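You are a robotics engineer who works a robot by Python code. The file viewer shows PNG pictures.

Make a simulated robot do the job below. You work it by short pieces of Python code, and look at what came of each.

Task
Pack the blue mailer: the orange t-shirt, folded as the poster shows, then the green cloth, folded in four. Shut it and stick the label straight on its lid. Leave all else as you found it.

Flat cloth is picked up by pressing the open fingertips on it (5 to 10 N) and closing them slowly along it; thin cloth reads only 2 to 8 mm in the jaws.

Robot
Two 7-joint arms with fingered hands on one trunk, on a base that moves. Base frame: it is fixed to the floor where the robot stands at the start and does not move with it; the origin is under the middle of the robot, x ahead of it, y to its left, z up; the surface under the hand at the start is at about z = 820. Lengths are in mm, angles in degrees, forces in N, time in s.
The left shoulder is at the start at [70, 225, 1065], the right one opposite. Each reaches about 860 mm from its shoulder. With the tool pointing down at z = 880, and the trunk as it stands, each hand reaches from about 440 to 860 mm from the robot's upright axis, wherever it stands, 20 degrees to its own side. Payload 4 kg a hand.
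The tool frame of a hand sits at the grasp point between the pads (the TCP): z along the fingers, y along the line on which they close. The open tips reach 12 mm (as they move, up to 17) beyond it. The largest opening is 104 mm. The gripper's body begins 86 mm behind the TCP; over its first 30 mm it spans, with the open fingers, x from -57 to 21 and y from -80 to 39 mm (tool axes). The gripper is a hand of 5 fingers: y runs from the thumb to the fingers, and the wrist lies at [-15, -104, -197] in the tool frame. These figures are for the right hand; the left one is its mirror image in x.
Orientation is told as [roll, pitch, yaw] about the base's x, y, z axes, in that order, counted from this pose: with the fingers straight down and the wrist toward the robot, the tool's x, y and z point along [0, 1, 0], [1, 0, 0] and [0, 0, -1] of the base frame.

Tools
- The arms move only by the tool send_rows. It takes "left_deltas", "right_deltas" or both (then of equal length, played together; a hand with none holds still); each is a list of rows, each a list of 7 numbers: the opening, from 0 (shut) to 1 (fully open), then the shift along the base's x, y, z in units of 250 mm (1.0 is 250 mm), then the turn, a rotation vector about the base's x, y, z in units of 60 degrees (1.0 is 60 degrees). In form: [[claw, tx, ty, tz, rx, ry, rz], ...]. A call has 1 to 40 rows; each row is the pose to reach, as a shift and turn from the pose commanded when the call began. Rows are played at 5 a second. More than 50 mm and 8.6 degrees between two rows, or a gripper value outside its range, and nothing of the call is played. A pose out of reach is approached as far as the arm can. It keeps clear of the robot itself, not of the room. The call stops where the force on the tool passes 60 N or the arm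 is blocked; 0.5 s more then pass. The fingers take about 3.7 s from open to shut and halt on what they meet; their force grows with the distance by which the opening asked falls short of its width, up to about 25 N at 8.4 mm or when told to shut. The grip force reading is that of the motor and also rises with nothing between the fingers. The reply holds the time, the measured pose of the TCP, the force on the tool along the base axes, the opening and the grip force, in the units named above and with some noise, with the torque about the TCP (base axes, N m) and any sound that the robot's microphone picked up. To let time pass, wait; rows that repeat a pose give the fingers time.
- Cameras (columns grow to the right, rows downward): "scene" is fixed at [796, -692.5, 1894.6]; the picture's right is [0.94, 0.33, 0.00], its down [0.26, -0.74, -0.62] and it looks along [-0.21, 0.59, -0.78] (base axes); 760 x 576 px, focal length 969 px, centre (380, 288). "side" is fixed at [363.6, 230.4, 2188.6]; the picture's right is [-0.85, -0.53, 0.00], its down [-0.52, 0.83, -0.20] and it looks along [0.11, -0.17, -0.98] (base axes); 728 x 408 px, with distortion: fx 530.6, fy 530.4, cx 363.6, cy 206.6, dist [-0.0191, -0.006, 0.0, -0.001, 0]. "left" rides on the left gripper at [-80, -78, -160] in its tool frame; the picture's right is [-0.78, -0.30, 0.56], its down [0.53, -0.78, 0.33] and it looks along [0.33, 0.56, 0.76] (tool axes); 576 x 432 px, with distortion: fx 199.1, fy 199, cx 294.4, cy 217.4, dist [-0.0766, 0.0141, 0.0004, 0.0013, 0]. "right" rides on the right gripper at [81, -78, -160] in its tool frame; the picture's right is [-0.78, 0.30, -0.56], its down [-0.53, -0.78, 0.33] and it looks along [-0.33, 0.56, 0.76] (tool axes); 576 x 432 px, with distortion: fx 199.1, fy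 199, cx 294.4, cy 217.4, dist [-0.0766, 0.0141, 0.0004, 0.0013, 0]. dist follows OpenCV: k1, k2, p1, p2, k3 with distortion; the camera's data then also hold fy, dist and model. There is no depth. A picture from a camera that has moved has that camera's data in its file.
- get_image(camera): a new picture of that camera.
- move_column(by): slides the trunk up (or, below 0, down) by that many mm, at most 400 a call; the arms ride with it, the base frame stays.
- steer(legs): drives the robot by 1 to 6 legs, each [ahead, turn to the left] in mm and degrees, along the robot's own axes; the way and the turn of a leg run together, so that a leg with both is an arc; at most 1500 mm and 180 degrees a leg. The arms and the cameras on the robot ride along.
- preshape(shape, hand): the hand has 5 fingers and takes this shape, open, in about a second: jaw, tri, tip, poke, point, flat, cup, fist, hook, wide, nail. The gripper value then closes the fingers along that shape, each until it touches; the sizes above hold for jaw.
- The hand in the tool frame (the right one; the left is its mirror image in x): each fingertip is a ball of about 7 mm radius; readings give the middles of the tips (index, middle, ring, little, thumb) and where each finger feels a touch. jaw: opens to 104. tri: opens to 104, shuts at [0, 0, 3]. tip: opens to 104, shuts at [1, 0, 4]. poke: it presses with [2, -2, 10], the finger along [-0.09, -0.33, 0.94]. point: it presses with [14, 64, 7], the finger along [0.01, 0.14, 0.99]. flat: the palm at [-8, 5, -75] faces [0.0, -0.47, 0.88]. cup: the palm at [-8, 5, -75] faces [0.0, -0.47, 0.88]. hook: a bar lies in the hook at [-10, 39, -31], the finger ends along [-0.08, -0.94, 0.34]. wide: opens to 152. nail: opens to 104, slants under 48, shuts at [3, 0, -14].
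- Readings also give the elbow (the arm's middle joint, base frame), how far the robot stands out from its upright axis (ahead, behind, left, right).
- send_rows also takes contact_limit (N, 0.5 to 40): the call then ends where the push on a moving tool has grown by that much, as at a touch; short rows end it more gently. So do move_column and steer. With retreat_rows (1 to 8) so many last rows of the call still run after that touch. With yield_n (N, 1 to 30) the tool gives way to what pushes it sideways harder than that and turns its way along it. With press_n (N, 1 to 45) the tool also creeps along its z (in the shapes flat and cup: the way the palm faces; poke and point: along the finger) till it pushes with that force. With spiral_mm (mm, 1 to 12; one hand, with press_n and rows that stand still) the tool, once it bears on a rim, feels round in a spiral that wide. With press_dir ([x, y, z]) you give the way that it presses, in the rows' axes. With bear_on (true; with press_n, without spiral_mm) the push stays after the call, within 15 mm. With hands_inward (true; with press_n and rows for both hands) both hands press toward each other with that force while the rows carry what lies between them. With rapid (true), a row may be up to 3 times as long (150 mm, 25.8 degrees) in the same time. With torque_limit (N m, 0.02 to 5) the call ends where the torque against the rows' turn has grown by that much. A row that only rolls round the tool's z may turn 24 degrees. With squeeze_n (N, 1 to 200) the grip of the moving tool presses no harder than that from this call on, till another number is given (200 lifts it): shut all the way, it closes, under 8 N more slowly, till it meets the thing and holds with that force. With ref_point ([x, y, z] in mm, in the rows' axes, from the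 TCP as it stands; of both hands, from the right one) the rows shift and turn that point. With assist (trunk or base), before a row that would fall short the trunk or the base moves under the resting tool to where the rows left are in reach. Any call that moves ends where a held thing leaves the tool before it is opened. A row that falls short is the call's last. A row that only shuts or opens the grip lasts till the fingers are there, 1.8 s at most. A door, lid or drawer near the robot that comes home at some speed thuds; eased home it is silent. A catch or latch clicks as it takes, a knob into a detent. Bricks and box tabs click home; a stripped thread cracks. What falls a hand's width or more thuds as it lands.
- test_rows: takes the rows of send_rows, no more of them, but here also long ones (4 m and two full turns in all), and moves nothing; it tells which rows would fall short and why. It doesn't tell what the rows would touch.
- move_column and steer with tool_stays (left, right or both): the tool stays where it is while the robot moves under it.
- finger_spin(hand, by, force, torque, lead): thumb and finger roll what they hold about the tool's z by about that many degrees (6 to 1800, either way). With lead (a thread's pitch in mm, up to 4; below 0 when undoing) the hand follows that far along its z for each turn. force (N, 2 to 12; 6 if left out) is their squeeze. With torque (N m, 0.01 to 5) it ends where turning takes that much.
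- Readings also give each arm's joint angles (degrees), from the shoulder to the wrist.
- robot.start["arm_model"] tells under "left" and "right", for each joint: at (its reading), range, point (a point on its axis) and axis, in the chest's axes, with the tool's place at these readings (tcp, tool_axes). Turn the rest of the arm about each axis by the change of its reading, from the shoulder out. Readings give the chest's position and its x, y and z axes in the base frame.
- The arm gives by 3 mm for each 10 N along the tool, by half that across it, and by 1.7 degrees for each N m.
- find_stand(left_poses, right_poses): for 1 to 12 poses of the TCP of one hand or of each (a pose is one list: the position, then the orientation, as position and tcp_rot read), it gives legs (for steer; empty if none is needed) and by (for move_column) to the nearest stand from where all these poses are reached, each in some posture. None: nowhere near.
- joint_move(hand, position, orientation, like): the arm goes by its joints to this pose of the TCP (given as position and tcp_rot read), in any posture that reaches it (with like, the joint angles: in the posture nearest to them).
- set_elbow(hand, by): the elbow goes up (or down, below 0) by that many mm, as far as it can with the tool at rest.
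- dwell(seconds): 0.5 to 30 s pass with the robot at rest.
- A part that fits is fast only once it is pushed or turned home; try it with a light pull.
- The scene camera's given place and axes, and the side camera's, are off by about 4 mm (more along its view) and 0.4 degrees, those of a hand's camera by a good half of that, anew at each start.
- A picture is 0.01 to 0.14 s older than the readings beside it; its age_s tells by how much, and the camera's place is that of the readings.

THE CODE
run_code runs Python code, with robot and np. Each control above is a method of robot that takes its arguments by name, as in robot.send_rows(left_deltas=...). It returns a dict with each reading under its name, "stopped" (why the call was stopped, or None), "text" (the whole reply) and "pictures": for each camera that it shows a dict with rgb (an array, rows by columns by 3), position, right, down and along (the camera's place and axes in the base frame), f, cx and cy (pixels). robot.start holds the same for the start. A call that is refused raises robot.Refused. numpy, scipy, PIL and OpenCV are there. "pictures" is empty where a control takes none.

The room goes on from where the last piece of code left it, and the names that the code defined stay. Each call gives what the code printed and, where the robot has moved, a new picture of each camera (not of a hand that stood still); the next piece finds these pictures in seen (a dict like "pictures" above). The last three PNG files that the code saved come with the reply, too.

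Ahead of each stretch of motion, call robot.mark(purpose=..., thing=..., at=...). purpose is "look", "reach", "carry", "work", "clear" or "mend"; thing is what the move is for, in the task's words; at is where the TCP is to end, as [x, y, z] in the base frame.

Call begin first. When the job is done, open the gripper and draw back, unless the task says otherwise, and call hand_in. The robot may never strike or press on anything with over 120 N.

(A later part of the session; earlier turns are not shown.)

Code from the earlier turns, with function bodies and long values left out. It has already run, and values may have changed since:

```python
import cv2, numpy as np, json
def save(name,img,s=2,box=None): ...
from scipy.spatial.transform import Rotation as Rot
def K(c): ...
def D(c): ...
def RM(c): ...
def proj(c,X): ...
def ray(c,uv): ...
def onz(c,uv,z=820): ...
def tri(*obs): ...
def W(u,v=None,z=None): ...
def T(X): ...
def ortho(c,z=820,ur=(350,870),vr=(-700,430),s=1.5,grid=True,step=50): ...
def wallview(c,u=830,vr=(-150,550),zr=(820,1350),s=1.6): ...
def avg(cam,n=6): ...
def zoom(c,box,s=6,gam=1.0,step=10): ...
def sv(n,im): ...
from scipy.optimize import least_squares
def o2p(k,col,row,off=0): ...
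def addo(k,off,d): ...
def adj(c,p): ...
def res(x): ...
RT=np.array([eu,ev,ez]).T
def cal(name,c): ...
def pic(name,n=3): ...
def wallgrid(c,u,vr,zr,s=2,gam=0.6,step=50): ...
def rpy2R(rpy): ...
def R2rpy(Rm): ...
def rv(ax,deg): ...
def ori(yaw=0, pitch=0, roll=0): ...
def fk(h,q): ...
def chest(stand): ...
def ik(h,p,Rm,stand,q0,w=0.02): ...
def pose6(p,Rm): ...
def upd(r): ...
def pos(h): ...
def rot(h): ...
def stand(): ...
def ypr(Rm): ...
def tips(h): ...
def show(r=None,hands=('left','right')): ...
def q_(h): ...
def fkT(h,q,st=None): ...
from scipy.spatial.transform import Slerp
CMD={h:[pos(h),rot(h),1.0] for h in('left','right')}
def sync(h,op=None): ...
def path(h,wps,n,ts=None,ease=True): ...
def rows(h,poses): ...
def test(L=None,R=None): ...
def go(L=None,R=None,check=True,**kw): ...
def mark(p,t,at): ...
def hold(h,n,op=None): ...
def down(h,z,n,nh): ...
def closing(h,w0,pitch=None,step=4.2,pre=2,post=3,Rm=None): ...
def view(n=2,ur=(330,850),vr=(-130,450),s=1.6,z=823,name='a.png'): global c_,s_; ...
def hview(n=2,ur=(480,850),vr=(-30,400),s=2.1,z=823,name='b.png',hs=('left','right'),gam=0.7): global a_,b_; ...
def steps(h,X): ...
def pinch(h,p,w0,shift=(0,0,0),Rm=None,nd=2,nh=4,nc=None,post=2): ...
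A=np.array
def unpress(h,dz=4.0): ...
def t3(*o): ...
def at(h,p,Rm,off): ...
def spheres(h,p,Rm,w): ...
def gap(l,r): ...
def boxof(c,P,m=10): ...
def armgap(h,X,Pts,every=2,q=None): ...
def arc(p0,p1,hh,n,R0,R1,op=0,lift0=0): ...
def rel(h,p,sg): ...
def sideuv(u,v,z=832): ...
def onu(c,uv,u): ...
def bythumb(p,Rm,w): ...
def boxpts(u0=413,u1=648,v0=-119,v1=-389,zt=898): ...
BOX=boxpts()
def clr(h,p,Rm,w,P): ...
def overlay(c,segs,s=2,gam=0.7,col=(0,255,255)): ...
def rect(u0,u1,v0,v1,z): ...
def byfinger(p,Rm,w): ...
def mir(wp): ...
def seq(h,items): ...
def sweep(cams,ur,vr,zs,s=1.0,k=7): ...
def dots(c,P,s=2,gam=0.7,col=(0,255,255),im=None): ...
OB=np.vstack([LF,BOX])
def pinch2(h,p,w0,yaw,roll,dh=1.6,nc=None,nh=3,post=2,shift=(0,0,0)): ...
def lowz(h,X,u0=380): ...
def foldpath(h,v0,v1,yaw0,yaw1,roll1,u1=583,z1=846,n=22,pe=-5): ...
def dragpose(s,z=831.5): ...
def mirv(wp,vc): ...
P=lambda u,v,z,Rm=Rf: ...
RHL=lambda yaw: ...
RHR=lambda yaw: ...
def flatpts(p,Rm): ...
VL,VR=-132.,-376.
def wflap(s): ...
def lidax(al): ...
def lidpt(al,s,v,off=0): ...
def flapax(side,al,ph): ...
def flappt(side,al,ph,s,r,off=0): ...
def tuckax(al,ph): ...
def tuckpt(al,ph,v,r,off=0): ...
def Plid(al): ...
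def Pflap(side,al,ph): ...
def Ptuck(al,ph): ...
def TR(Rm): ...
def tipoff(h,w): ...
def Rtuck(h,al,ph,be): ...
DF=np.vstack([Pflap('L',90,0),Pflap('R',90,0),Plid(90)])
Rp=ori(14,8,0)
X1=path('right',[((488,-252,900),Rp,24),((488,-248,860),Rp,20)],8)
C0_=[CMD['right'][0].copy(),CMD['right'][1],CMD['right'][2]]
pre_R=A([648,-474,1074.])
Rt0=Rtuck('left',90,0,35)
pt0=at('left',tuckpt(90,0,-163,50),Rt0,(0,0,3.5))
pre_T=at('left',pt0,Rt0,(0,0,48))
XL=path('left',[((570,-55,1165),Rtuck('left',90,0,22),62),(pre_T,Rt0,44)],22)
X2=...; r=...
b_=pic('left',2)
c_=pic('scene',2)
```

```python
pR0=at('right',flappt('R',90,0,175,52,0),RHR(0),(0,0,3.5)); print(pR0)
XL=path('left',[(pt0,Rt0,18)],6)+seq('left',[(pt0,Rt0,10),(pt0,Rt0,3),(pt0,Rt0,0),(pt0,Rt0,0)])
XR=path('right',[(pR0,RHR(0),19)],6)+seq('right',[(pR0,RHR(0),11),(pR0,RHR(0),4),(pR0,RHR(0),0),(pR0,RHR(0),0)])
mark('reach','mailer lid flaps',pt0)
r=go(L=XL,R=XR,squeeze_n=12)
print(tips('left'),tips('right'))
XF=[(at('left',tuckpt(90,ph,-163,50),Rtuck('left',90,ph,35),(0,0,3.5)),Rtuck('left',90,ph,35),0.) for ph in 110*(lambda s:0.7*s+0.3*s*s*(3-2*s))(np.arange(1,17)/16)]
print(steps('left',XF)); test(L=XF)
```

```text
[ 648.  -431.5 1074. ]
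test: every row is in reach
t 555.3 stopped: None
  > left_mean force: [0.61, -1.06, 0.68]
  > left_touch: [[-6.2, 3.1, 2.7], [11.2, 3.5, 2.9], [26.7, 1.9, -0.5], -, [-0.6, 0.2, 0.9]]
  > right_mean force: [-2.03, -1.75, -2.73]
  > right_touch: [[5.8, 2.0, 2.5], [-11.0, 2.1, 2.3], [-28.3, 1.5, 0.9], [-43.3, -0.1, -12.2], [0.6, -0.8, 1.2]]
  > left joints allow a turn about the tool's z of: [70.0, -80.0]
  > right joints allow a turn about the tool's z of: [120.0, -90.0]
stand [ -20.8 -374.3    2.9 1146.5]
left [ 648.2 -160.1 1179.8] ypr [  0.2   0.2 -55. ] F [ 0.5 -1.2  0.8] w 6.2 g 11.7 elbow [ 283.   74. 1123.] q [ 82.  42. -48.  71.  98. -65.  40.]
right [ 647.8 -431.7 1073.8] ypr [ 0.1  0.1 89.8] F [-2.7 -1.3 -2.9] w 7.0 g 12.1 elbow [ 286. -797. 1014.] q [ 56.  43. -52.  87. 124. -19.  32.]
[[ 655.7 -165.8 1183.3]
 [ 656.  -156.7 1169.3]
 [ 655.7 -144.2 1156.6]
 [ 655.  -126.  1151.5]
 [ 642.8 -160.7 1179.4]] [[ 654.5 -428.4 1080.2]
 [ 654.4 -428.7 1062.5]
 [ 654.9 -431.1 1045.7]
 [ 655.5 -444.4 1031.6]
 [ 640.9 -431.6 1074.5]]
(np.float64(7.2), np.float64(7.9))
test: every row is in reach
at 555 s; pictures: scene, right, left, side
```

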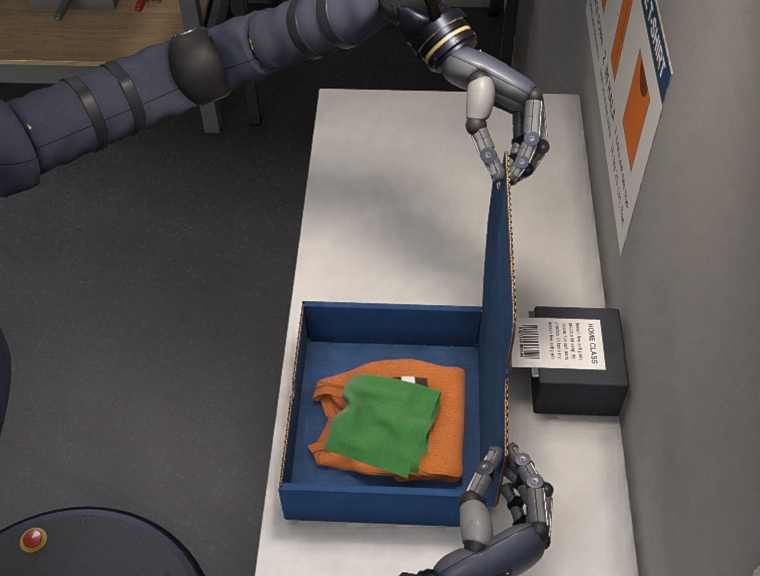

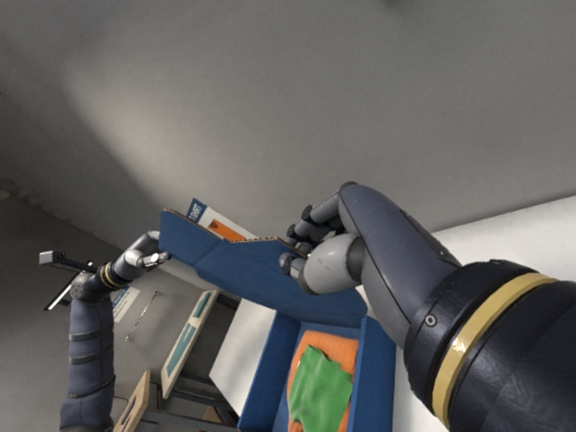

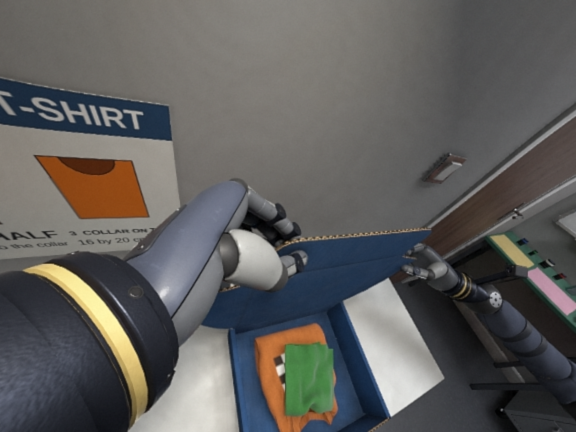

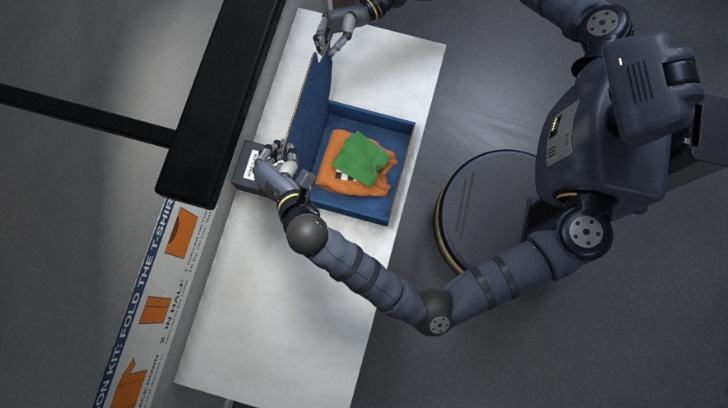

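```python
mark('work','mailer front flap',XF[-1][0])
r=go(L=XF,check=False)
show(None,['right'])
def lidsegs(al,pl,pr,pt):
    S=[]
    def poly(P): 
        for i in range(len(P)-1): S.append((P[i],P[i+1]))
    poly([lidpt(al,0,VL),lidpt(al,230,VL),lidpt(al,230,VR),lidpt(al,0,VR)])
    for side,ph in(('L',pl),('R',pr)): poly([flappt(side,al,ph,s,wflap(s)) for s in [0,13,38,70,100,150,198,224]])
    poly([tuckpt(al,pt,v,r) for v,r in[(-137,0),(-137,56),(-151,72),(-358,72),(-372,56),(-372,0)]])
    return S
c_=pic('scene',2);a_=pic('right',2);s_=pic('side',2)
sv('a.png',zoom(c_,(260,100,620,560),3,0.8,20))
```

```text
t 559.0 stopped: None
  > left_touch: [[-6.5, 4.4, 4.0], [10.9, 3.5, 4.0], [27.8, 4.3, 0.7], -, [0.6, 0.7, 1.3]]
  > right_touch: [[6.3, 0.9, 3.0], [-10.9, 2.2, 2.9], [-27.8, 2.2, -0.1], [-42.0, 2.9, -11.0], [1.3, -0.7, 2.2]]
  > left joints allow a turn about the tool's z of: [90.0, -110.0]
stand [ -21.7 -374.8    2.9 1146.6]
left [ 597.6 -160.2 1114.1] ypr [179.5  69.5 125.7] F [-1.2 -3.2  8.2] w 4.2 g 11.4 elbow [251. -77. 904.] q [  38.   10.   10.   68.  136.  -76. -103.]
stand [ -21.7 -374.8    2.9 1146.6]
right [ 646.9 -431.9 1074.1] ypr [ 0.1  0.2 89.9] F [-0.5  0.8 -2.4] w 3.6 g 11.9 elbow [ 286. -797. 1013.] q [ 55.  43. -52.  87. 124. -19.  32.]
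at 559 s; pictures: scene, right, left, side, a.png
```

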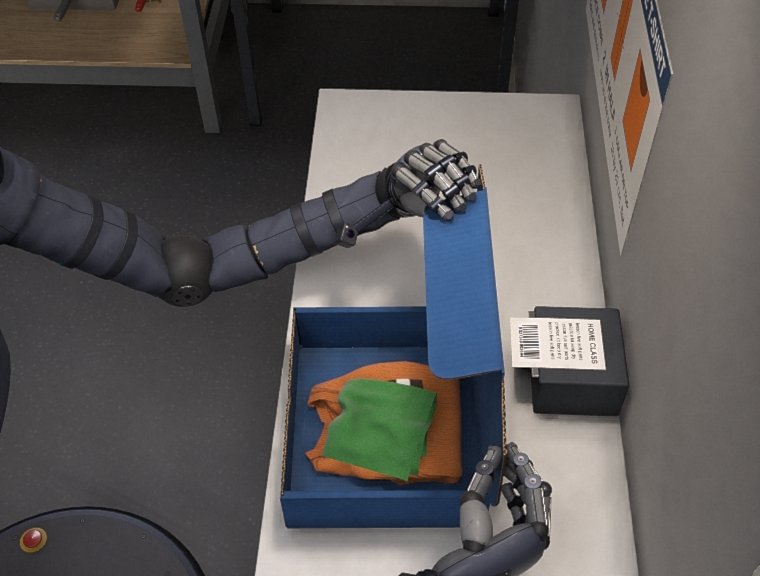

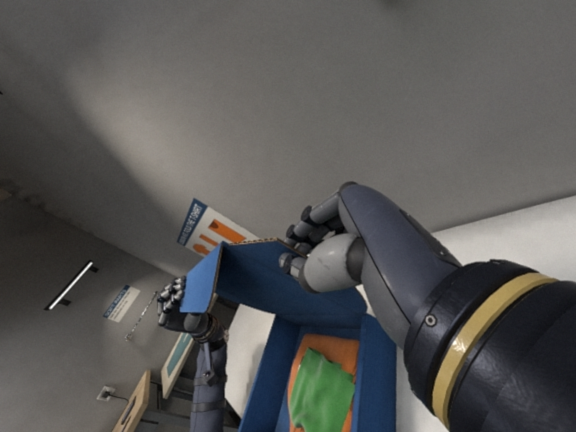

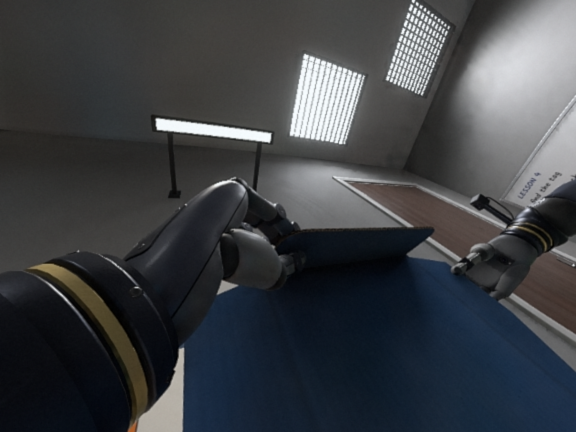

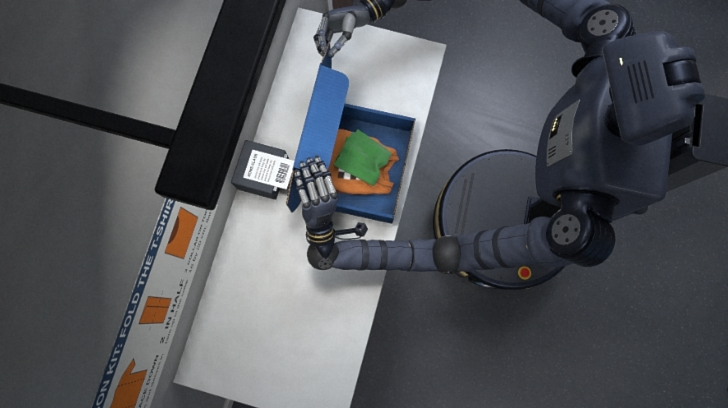

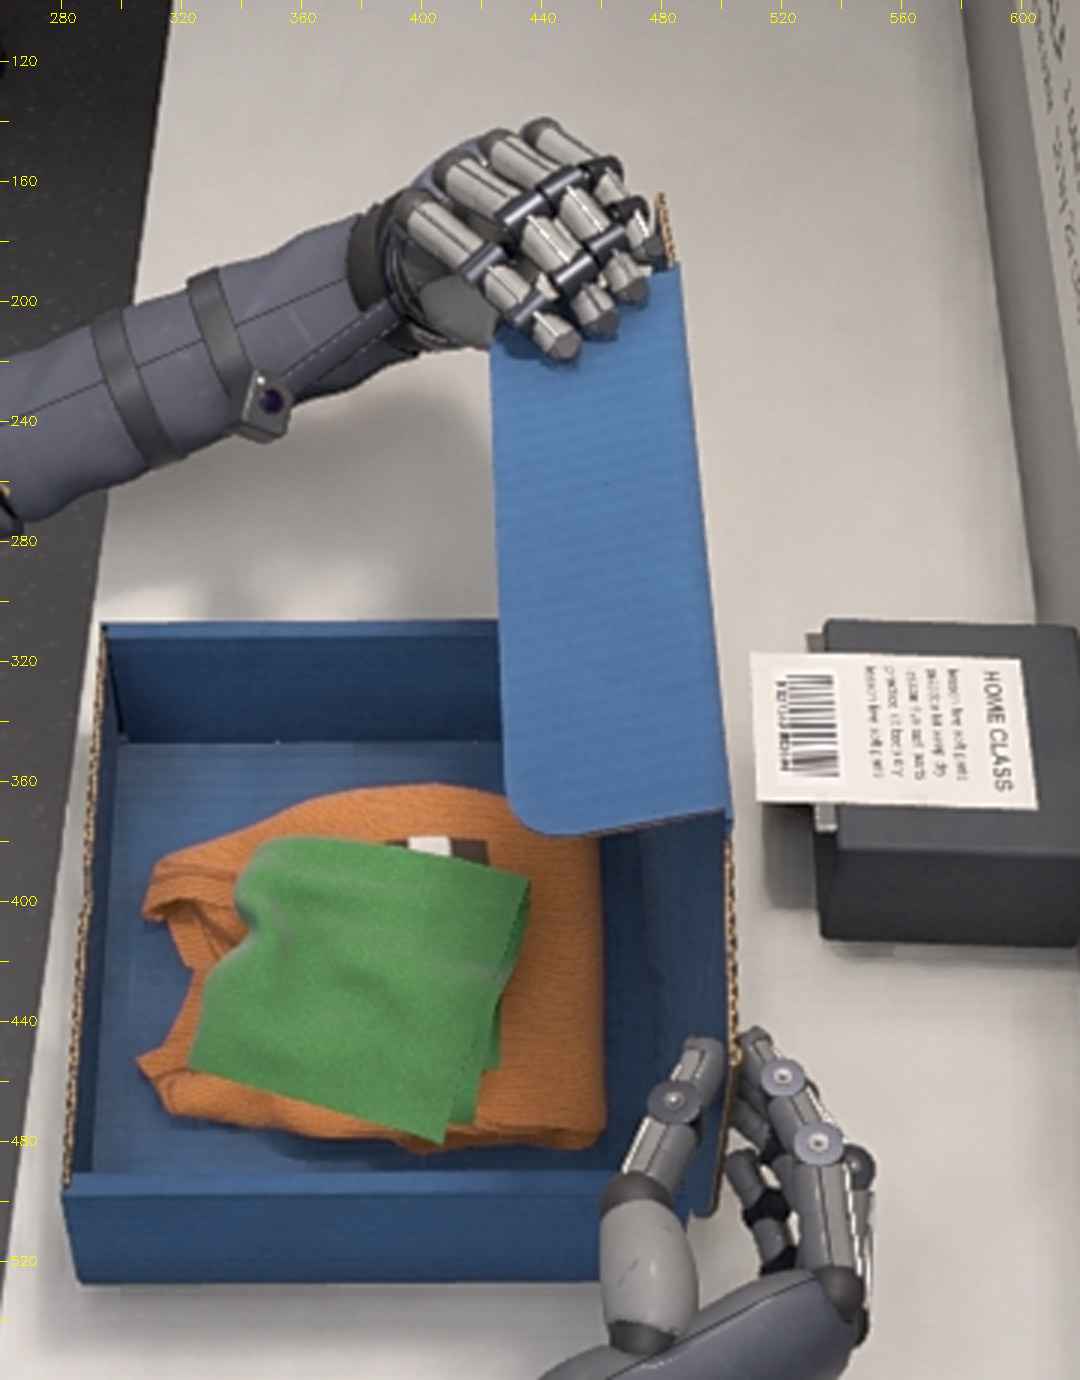

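```python
p0,Rm,_=CMD['left']
R1=Rtuck('left',90,92,30)
XL=path('left',[(p0+A([0,4,4]),Rtuck('left',90,106,35),22),(p0+A([-10,28,10]),Rtuck('left',90,98,33),44),(p0+A([-22,62,10]),R1,52)],9,ts=[3.5,6.5,9],ease=False)
mark('clear','mailer front flap',XL[-1][0])
r=go(L=XL)
c_=pic('scene',2);a_=pic('right',2);s_=pic('side',2);b_=pic('left',2)
sv('a.png',zoom(c_,(260,100,620,560),3,0.8,20))
sv('b.png',zoom(a_,(140,180,400,432),5,0.7,20))
```

```text
test: every row is in reach
t 561.7 stopped: None
  > right_touch: [[6.2, 2.5, 3.3], [-11.9, 0.4, 3.3], [-28.1, 0.6, 0.9], [-42.4, -0.4, -11.7], [0.6, -1.0, 2.7]]
  > left joints allow a turn about the tool's z of: [110.0, -90.0]
stand [ -21.  -374.2    2.9 1146.2]
left [ 577.2  -98.7 1119.7] ypr [178.6  88.4 121.4] F [ 0.8 -1.3  2.1] w 51.2 g 0.1 elbow [219. -13. 904.] q [ 34.  21.  10.  77. 136. -67. -78.]
at 562 s; pictures: scene, left, side, a.png, b.png
```

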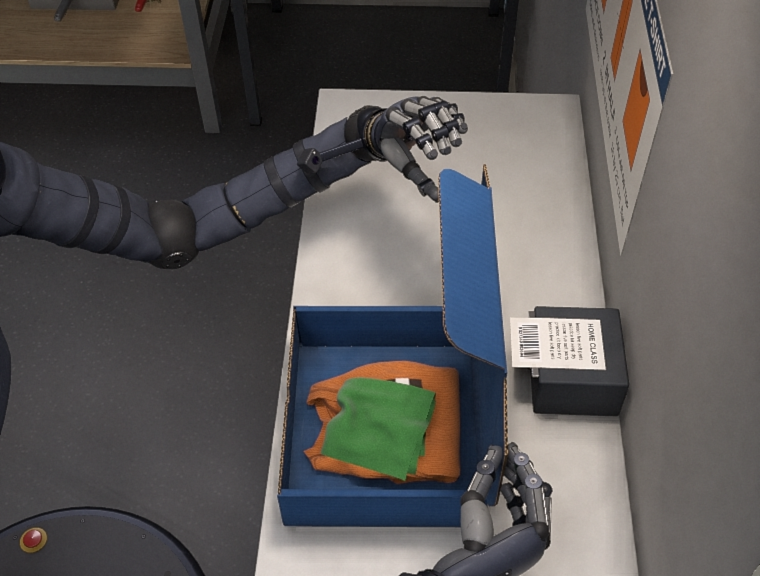

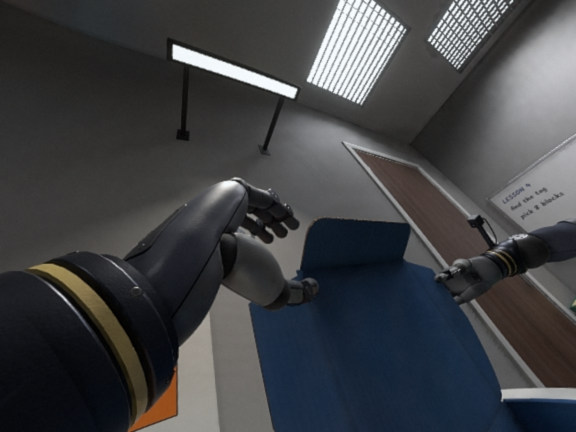

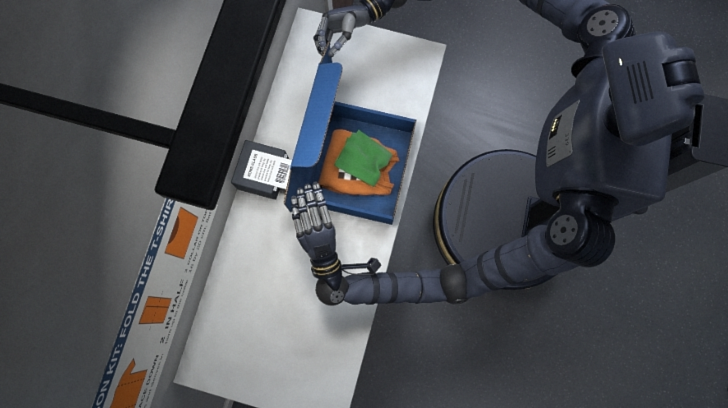

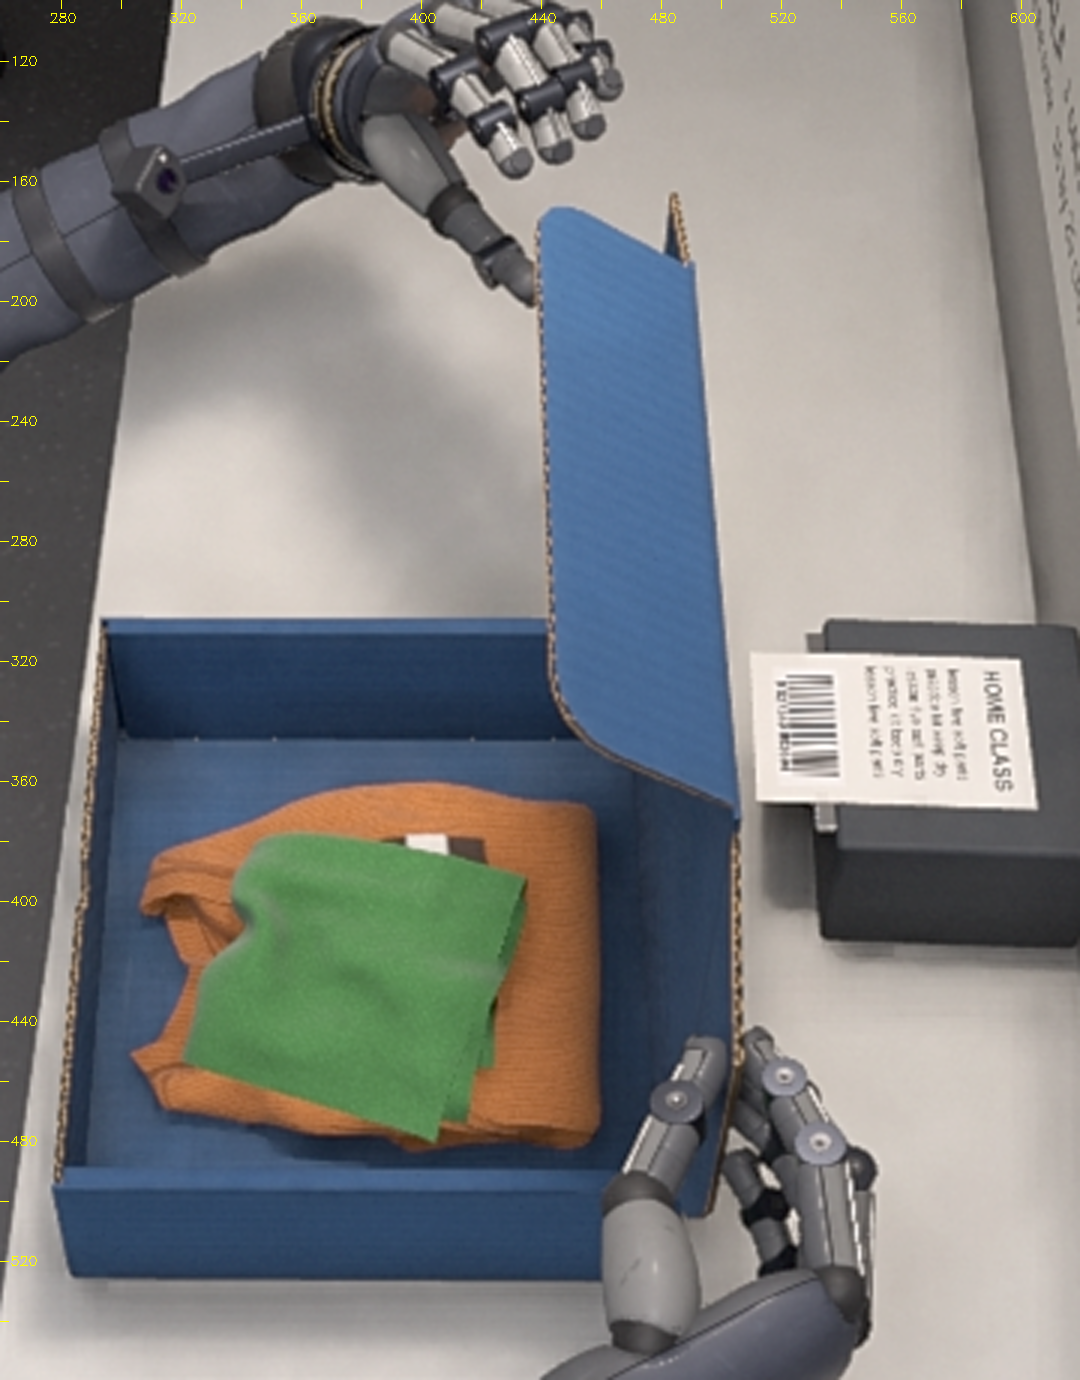

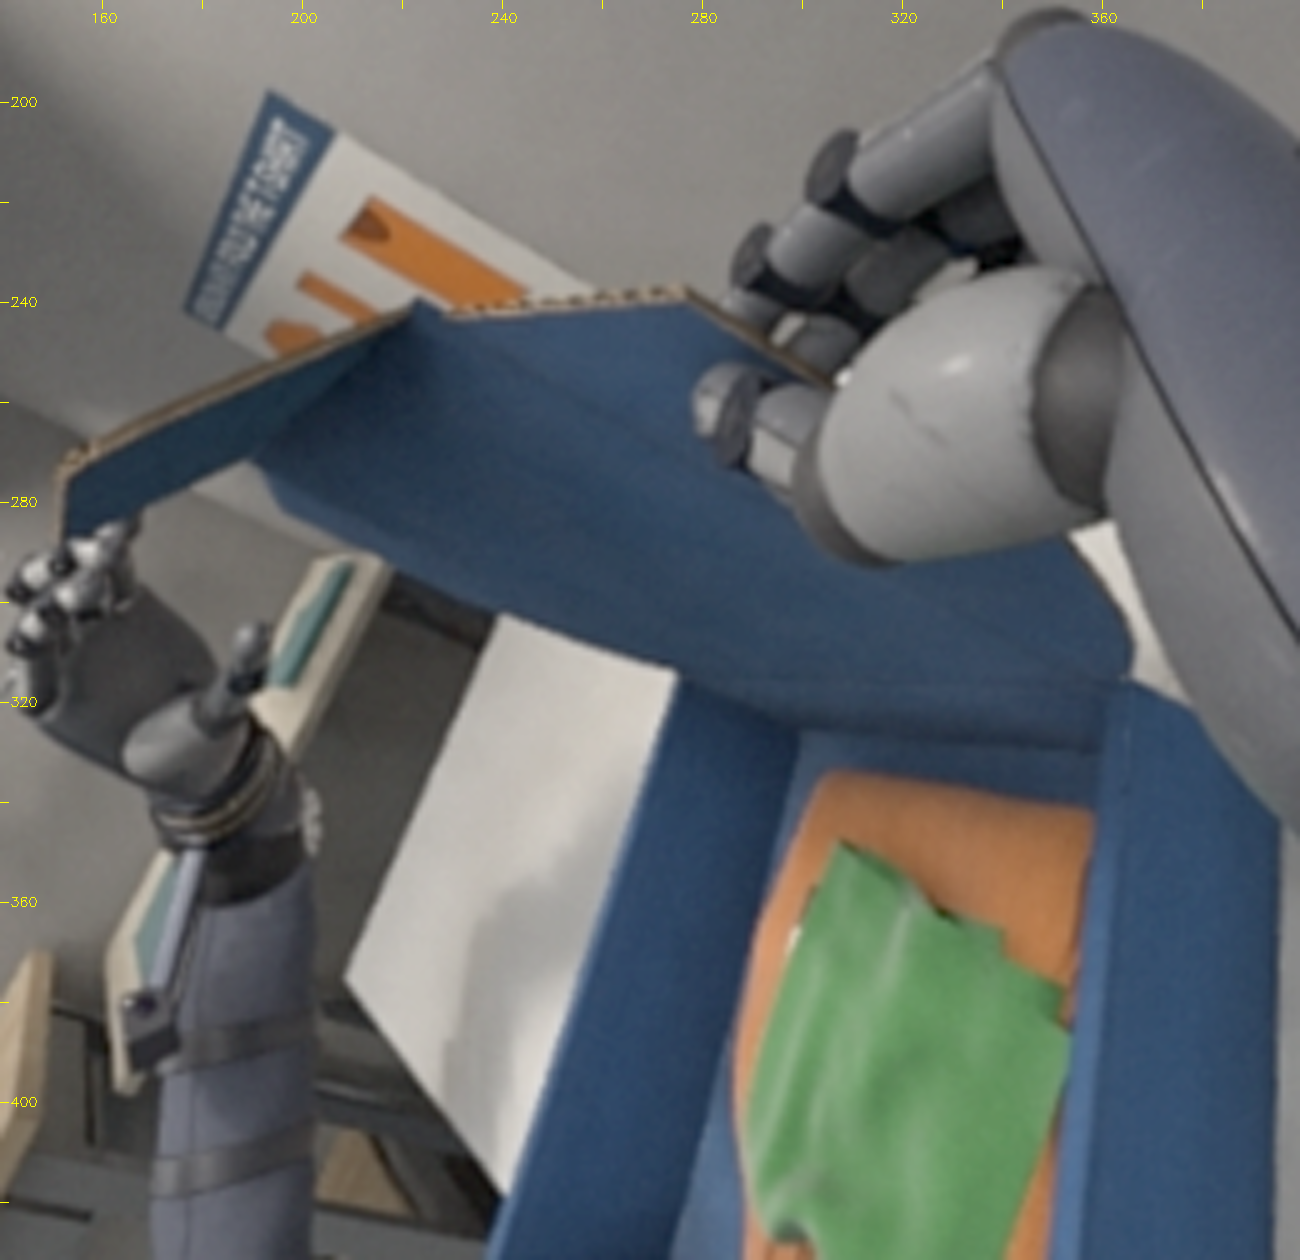

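```python
BC=A([530.5,-254.,0])
ST_B=dict(du=0.,dv=0.,yw=0.,al=90.,pl=0.,pr=0.,pt=0.)
def BX(P,b=None):
    b=b or ST_B; a=np.radians(b['yw']); M=A([[np.cos(a),-np.sin(a),0],[np.sin(a),np.cos(a),0],[0,0,1]])
    return (A(P,float)-BC)@M.T+BC+A([b['du'],b['dv'],0])
def BR(Rm,b=None):
    b=b or ST_B; return RT@rv([0,0,1],b['yw'])@RT.T@Rm
def KP(n,b):
    al=b['al']
    d={'FL':(413,-119,898),'FR':(413,-389,898),'RL':(648,-119,898),'RR':(648,-389,898),'FRb':(413,-389,820),'FLb':(413,-119,820),'RRb':(648,-389,820),
       'LL':lidpt(al,230,VL),'LR':lidpt(al,230,VR),'fL':flappt('L',al,b['pl'],198,69),'fR':flappt('R',al,b['pr'],198,69),
       'tL':tuckpt(al,b['pt'],-141,67.5),'tR':tuckpt(al,b['pt'],-368,67.5)}
    return BX(d[n],b)
def fitb(obs,free):
    b0=dict(ST_B)
    def f(x):
        b=dict(b0); b.update(zip(free,x)); return np.concatenate([proj(c,W(KP(n,b)[None]))[0]-A(uv) for c,n,uv in obs]+[0.01*(x-A([b0[k] for k in free]))])
    s=least_squares(f,[b0[k] for k in free]); ST_B.update(zip(free,[float(round(v,1)) for v in s.x]))
    print(ST_B); print([(o[1],tuple(np.round(s.fun[2*i:2*i+2],1).tolist())) for i,o in enumerate(obs)])
def boxsegs(b=None):
    b=b or ST_B; S=lidsegs(b['al'],b['pl'],b['pr'],b['pt'])
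    C=[(413,-119,898),(413,-389,898),(648,-389,898),(648,-119,898)]
    S+=[(A(C[i]),A(C[(i+1)%4])) for i in range(4)]+[(A((413,-131,898)),A((648,-131,898))),(A((413,-377,898)),A((648,-377,898)))]
    return [(BX(p,b),BX(q,b)) for p,q in S]
def ovl(c,box,s,name,gam=0.8):
    im=overlay(c,boxsegs(),s,gam); x0,y0,x1,y1=box; sv(name,im[y0*s:y1*s,x0*s:x1*s])
ST_B['pt']=60
fitb([(c_,'FL',(294,306)),(c_,'FR',(277,488)),(c_,'FRb',(284,525)),(c_,'LL',(491,188)),(c_,'LR',(506,372)),(c_,'fL',(484,165)),(c_,'tL',(442,170)),(c_,'tR',(449,338)),
      (a_,'LR',(225,240)),(a_,'fR',(276,237)),(a_,'tR',(153,272)),(a_,'LL',(190,271))],['du','dv','yw','al','pl','pr','pt'])
ovl(c_,(260,100,620,560),3,'a.png'); ovl(a_,(140,180,400,432),5,'b.png'); ovl(b_,(200,160,576,432),4,'c.png',0.5)
```

```text
{'du': -3.7, 'dv': -2.2, 'yw': 1.4, 'al': 90.1, 'pl': 1.9, 'pr': 0.0, 'pt': 54.9}
[('FL', (1.2, -2.4)), ('FR', (-0.1, 5.3)), ('FRb', (-1.0, -1.6)), ('LL', (0.1, -1.4)), ('LR', (-2.0, -0.3)), ('fL', (-0.0, -1.2)), ('tL', (0.4, -3.6)), ('tR', (-2.0, 2.1)), ('LR', (-1.7, -0.1)), ('fR', (2.1, 0.8)), ('tR', (3.8, -2.0)), ('LL', (-0.7, -0.4))]
at 562 s; pictures: a.png, b.png, c.png
```

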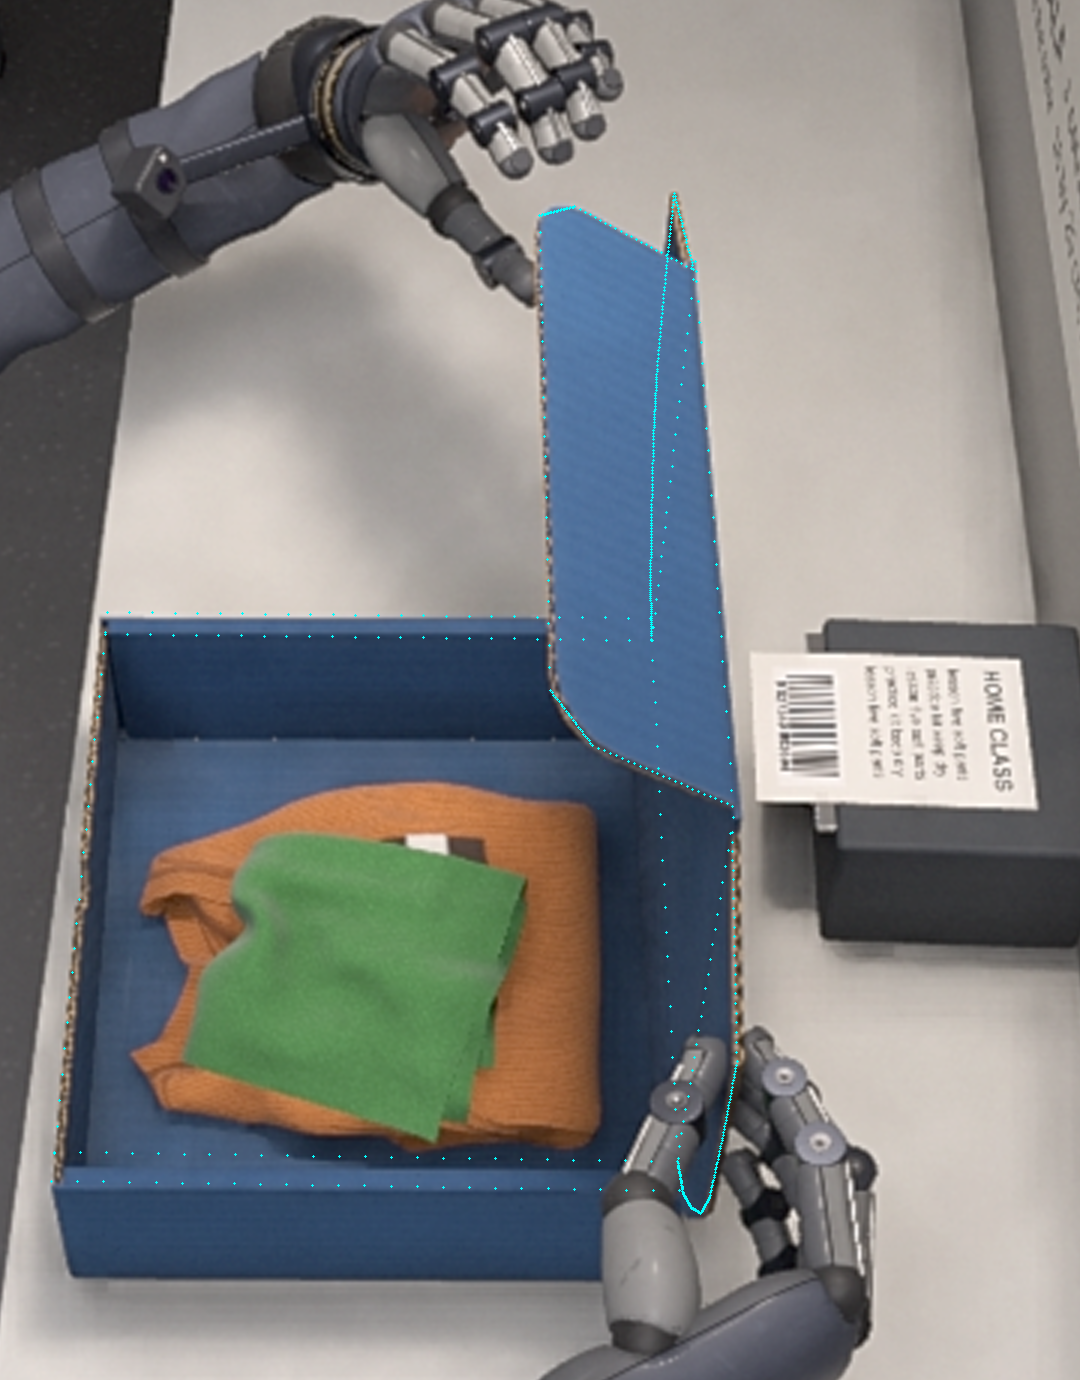

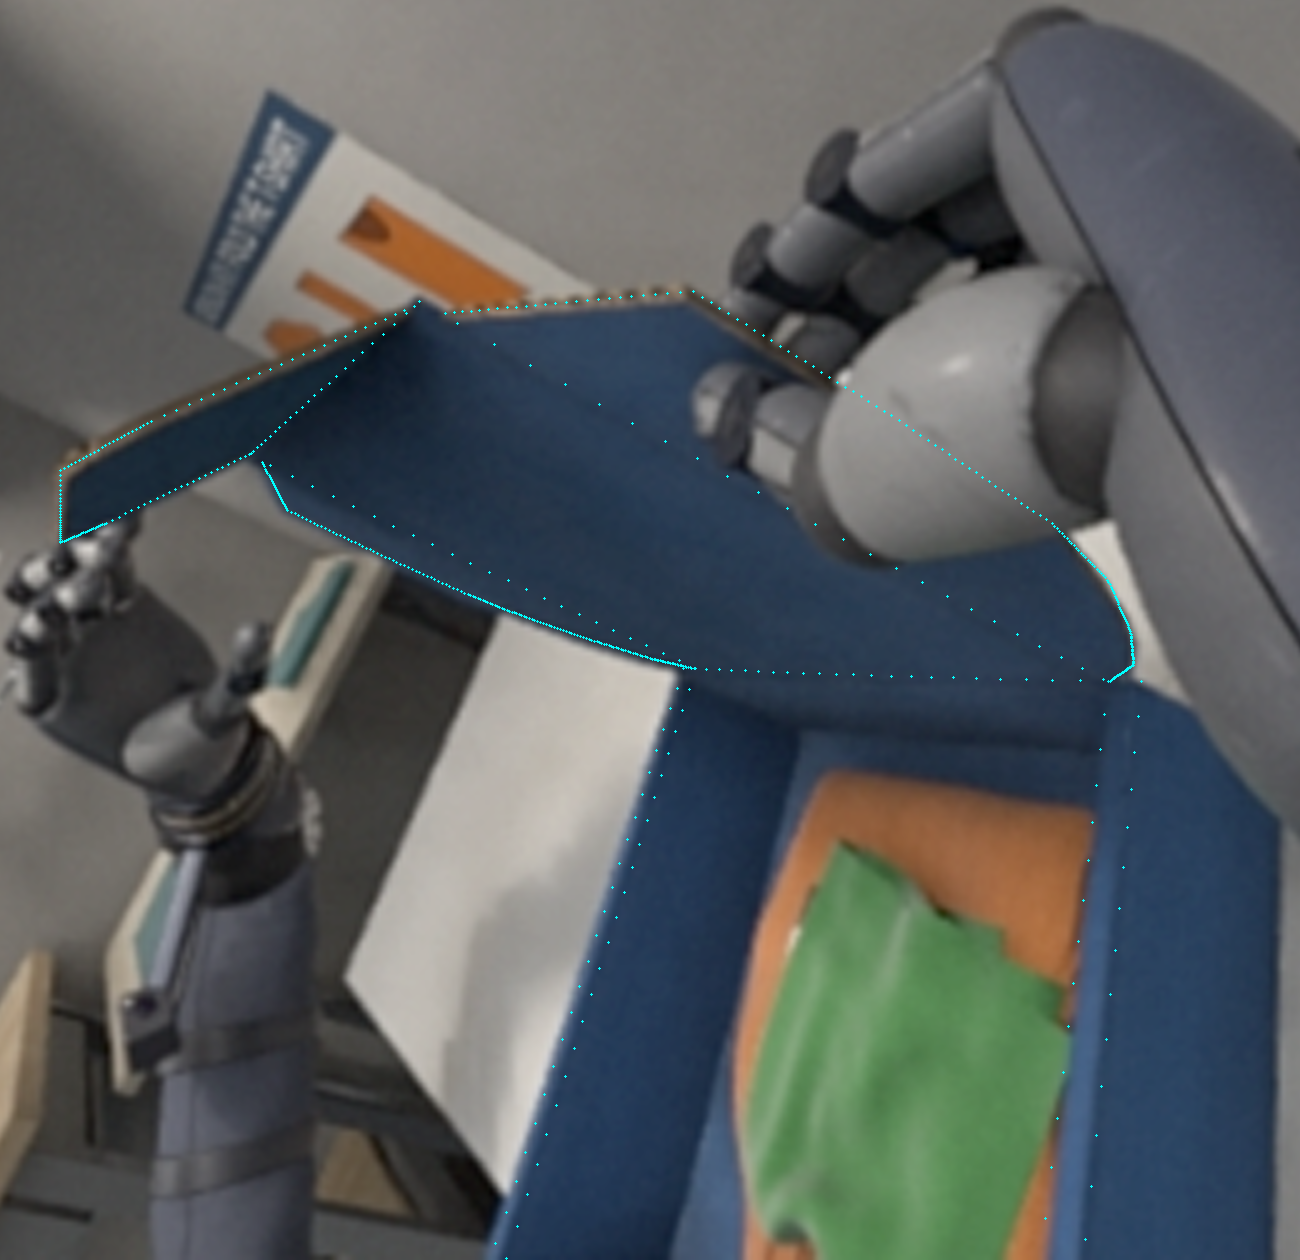

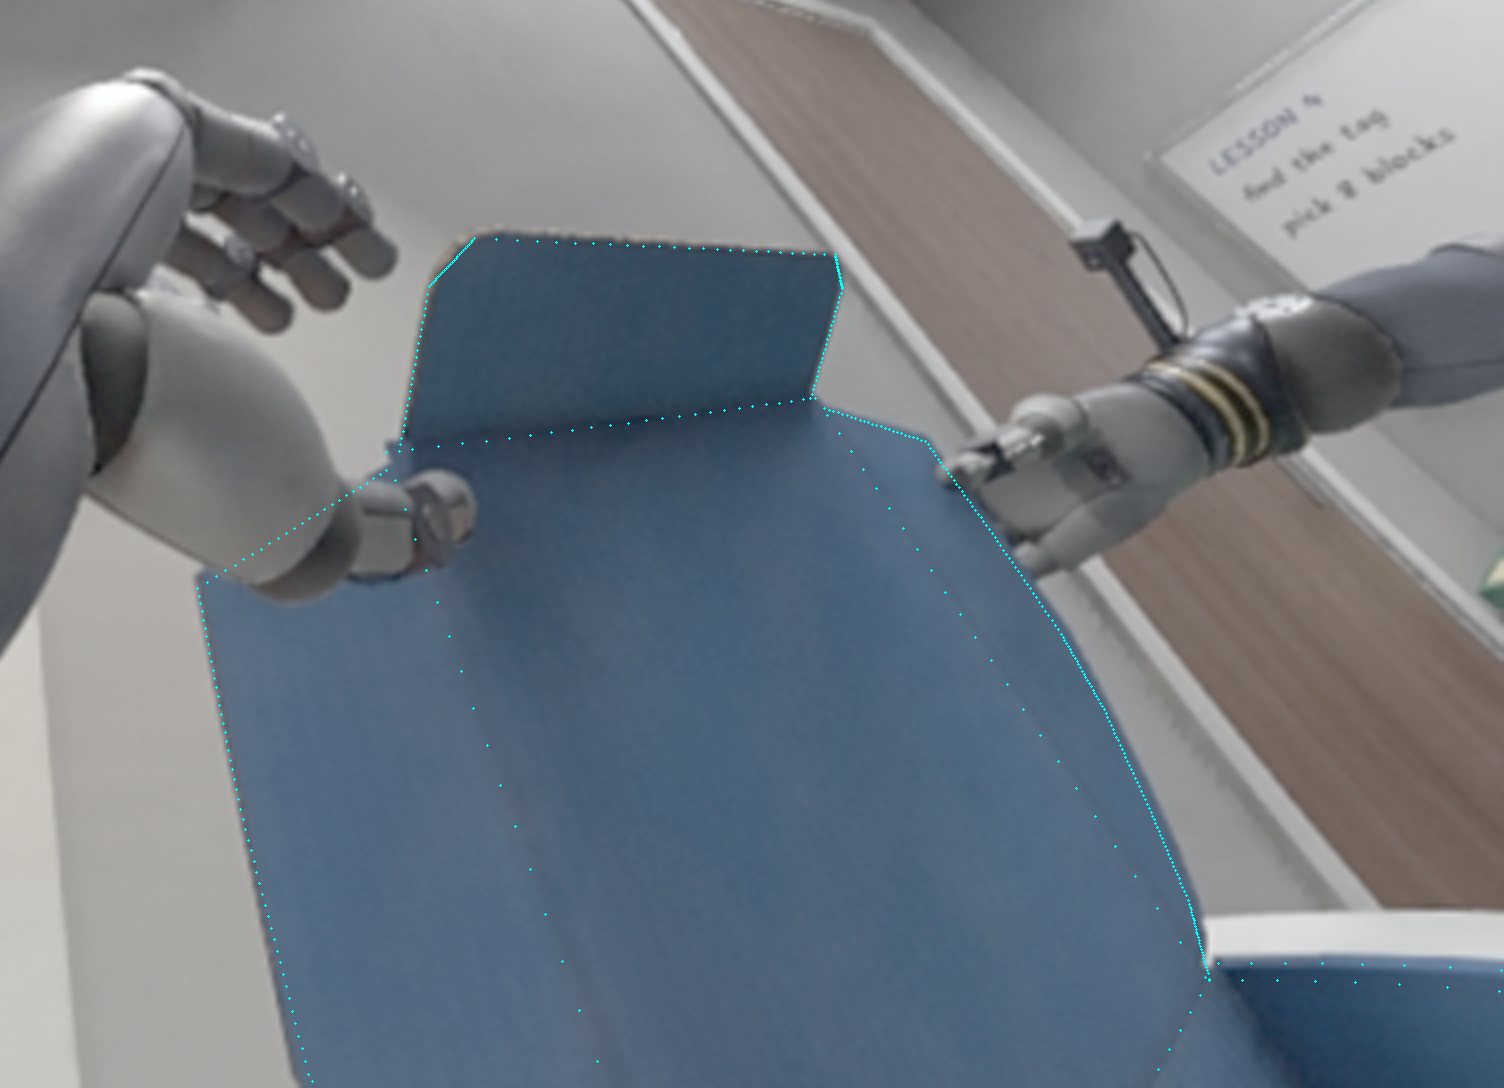

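```python
def cloud(b):
    return dict(lid=BX(Plid(b['al']),b),L=BX(Pflap('L',b['al'],b['pl']),b),R=BX(Pflap('R',b['al'],b['pr']),b),T=BX(Ptuck(b['al'],b['pt']),b),box=BX(BOX,b))
cl=cloud(ST_B); ALL=np.vstack(list(cl.values()))
RL0=BR(RHL(1)); pL0=at('left',BX(flappt('L',90,1.9,175,52,0)),RL0,(0,0,3.5)); print(pL0)
XL=path('left',[((592,-48,1104),Rtuck('left',90,62,20),54),((626,-22,1080),Rtuck('left',90,20,6),50),(pL0+A([-2,44,0]),RL0,42),(pL0,RL0,17)],18)+seq('left',[(pL0,RL0,9),(pL0,RL0,3),(pL0,RL0,0),(pL0,RL0,0)])
print(steps('left',XL)); print([(clr('left',x[0],x[1],x[2]*104,ALL),round(x[2]*104)) for x in XL]); test(L=XL)
# fold + lower plan
def sidepose(h,al,ph,Rm,w,s=175,r=52,fo=8.5,b=None):
    side='L' if h=='left' else 'R'
    return at(h,BX(flappt(side,al,ph,s,r,fo),b),Rm,(0,w/2+7,3.5))
plan=[(90,0,0,0,3),(90,35,33,0,3),(90,68,60,0,3),(90,85,50,0,22),(90,100,35,0,36),(75,100,25,0.2,40),(60,100,25,0.45,40),(45,100,25,0.7,34),(35,100,25,0.88,22),(26,100,25,1,12)]
for h,RH,sg in(('left',RHL,1),('right',RHR,-1)):
    q=q_('right')
    if h=='left': q=A([55,44,-35,58,137,-57,12.])
    for al,ph,ps,k,w in plan:
        Rm=BR(Slerp([0,1],Rot.from_matrix([RH(sg*ps),ori(-60*sg,52,0)]))(k).as_matrix())
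        p=sidepose(h,al,ph,Rm,w); b=dict(ST_B,al=al,pl=ph,pr=ph); c=cloud(b)
        S,rr=spheres(h,p,Rm,w); d=np.linalg.norm(S[:,None]-c['L' if h=='left' else 'R'][None],axis=2).min(1)-rr
        q,e,pts=ik(h,p,Rm,stand(),q)
        print(h,al,ph,p.round(),'tips',d[[0,5,10,15]].round(),'thumb',d[24:28].min().round(),'rest',np.delete(d,[0,5,10,15,24,25,26,27]).min().round(),'tuck',clr(h,p,Rm,w,c['T']),'box',clr(h,p,Rm,w,c['box']),q.round(),round(e,1),pts[3].round())
```

```text
[ 638.1  -76.  1074. ]
(np.float64(20.4), np.float64(7.4))
[((37, 0), 52), ((44, 0), 52), ((43, 10), 53), ((37, 10), 53), ((33, 10), 54), ((29, 10), 54), ((26, 10), 53), ((25, 5), 53), ((26, 5), 52), ((28, 0), 51), ((30, 0), 51), ((32, 0), 50), ((34, 0), 48), ((34, 0), 45), ((33, 0), 43), ((27, 24), 38), ((12, 24), 26), ((7, 5), 17), ((3, 5), 9), ((0, 5), 3), ((-1, 5), 0), ((-1, 5), 0)]
test: every row is in reach
left 90 0 [ 640.  -76. 1074.] tips [1. 1. 1. 1.] thumb 1.0 rest 12.0 tuck (68, 0) box (136, 15) [ 53.  46. -34.  63. 137. -54.  13.] 0.0 [ 224.   93. 1015.]
left 90 35 [ 608.  -86. 1074.] tips [1. 1. 1. 1.] thumb 1.0 rest 12.0 tuck (68, 0) box (133, 15) [ 22.  25.   6. 106.  57. -43.  67.] 0.0 [159.   4. 878.]
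left 90 68 [ 588. -111. 1074.] tips [1. 1. 1. 3.] thumb 1.0 rest 14.0 tuck (66, 0) box (119, 23) [ 18.  -9.  10. 123.   2. -50.  77.] 0.0 [ 158. -188.  842.]
left 90 85 [ 576. -132. 1074.] tips [1. 1. 3. 9.] thumb 13.0 rest 21.0 tuck (64, 0) box (124, 23) [ 16.  -2.   9. 124.  16. -52.  75.] 0.0 [ 149. -148.  835.]
left 90 100 [ 566. -145. 1074.] tips [ 1.  1.  4. 15.] thumb 23.0 rest 22.0 tuck (63, 0) box (125, 18) [ 17.   8.  10. 120.  41. -54.  68.] 0.0 [148. -89. 840.]
left 75 100 [ 520. -140. 1047.] tips [-0.  3. 10. 25.] thumb 29.0 rest 19.0 tuck (59, 1) box (110, 15) [ 12.  14.  17. 116.  74. -56.  31.] 0.0 [118. -56. 839.]
left 60 100 [ 485. -135. 1010.] tips [-1.  6. 15. 32.] thumb 31.0 rest 14.0 tuck (52, 1) box (83, 25) [  8.  14.  22. 113.  89. -63.  -4.] 0.0 [ 97. -57. 833.]
left 45 100 [ 464. -129.  969.] tips [-2.  6. 17. 34.] thumb 30.0 rest 8.0 tuck (39, 2) box (41, 25) [  7.  15.  24. 109.  97. -73. -33.] 0.0 [ 90. -52. 834.]
left 35 100 [ 458. -127.  944.] tips [-2.  6. 16. 31.] thumb 23.0 rest 3.0 tuck (28, 2) box (22, 24) [  8.  16.  23. 106.  99. -78. -51.] 0.0 [ 92. -43. 837.]
left 26 100 [ 455. -127.  920.] tips [-2.  6. 15. 28.] thumb 18.0 rest 1.0 tuck (22, 2) box (2, 24) [  7.  17.  22. 104.  99. -81. -63.] 0.0 [ 89. -40. 837.]
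right 90 0 [ 649. -431. 1074.] tips [1. 1. 1. 1.] thumb 1.0 rest 12.0 tuck (67, 0) box (136, 15) [ 55.  42. -51.  85. 125. -22.  30.] 0.0 [ 288. -792. 1010.]
right 90 35 [ 616. -422. 1074.] tips [1. 1. 1. 1.] thumb 1.0 rest 12.0 tuck (67, 0) box (133, 15) [ 71.  48. -84. 115. 164.  47.   2.] 0.1 [ 294. -817. 1073.]
right 90 68 [ 595. -398. 1074.] tips [1. 1. 1. 3.] thumb 1.0 rest 14.0 tuck (65, 0) box (119, 23) [ 68.  28. -83. 116. 161.  94.  -5.] 0.0 [ 346. -721. 1037.]
right 90 85 [ 582. -378. 1074.] tips [1. 1. 3. 9.] thumb 13.0 rest 21.0 tuck (64, 0) box (124, 23) [ 68.  32. -84. 119. 162.  84.  -4.] 0.0 [ 339. -740. 1042.]
right 90 100 [ 572. -365. 1074.] tips [ 1.  1.  4. 15.] thumb 23.0 rest 22.0 tuck (63, 0) box (125, 18) [ 70.  40. -84. 121. 164.  64.  -2.] 0.0 [ 321. -777. 1055.]
right 75 100 [ 525. -373. 1047.] tips [-0.  3. 10. 25.] thumb 29.0 rest 19.0 tuck (59, 1) box (110, 15) [ 69.  51. -90. 124. 148.  43.  -5.] 0.0 [ 282. -827. 1065.]
right 60 100 [ 491. -379. 1010.] tips [-1.  6. 15. 32.] thumb 31.0 rest 14.0 tuck (52, 1) box (83, 25) [ 67.  55. -94. 124. 128.  35. -11.] 0.0 [ 261. -846. 1065.]
right 45 100 [ 471. -387.  969.] tips [-2.  6. 17. 34.] thumb 30.0 rest 8.0 tuck (38, 2) box (41, 25) [ 67.  58. -98. 122. 108.  28. -15.] 0.0 [ 249. -855. 1068.]
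right 35 100 [ 465. -389.  944.] tips [-2.  6. 16. 31.] thumb 23.0 rest 3.0 tuck (28, 2) box (22, 24) [  69.   58. -101.  120.   96.   23.  -19.] 0.0 [ 250. -856. 1074.]
right 26 100 [ 462. -388.  920.] tips [-2.  6. 15. 28.] thumb 18.0 rest 1.0 tuck (21, 2) box (2, 24) [  69.   57. -103.  119.   89.   21.  -23.] 0.0 [ 254. -853. 1074.]
at 562 s; pictures: scene, side
```

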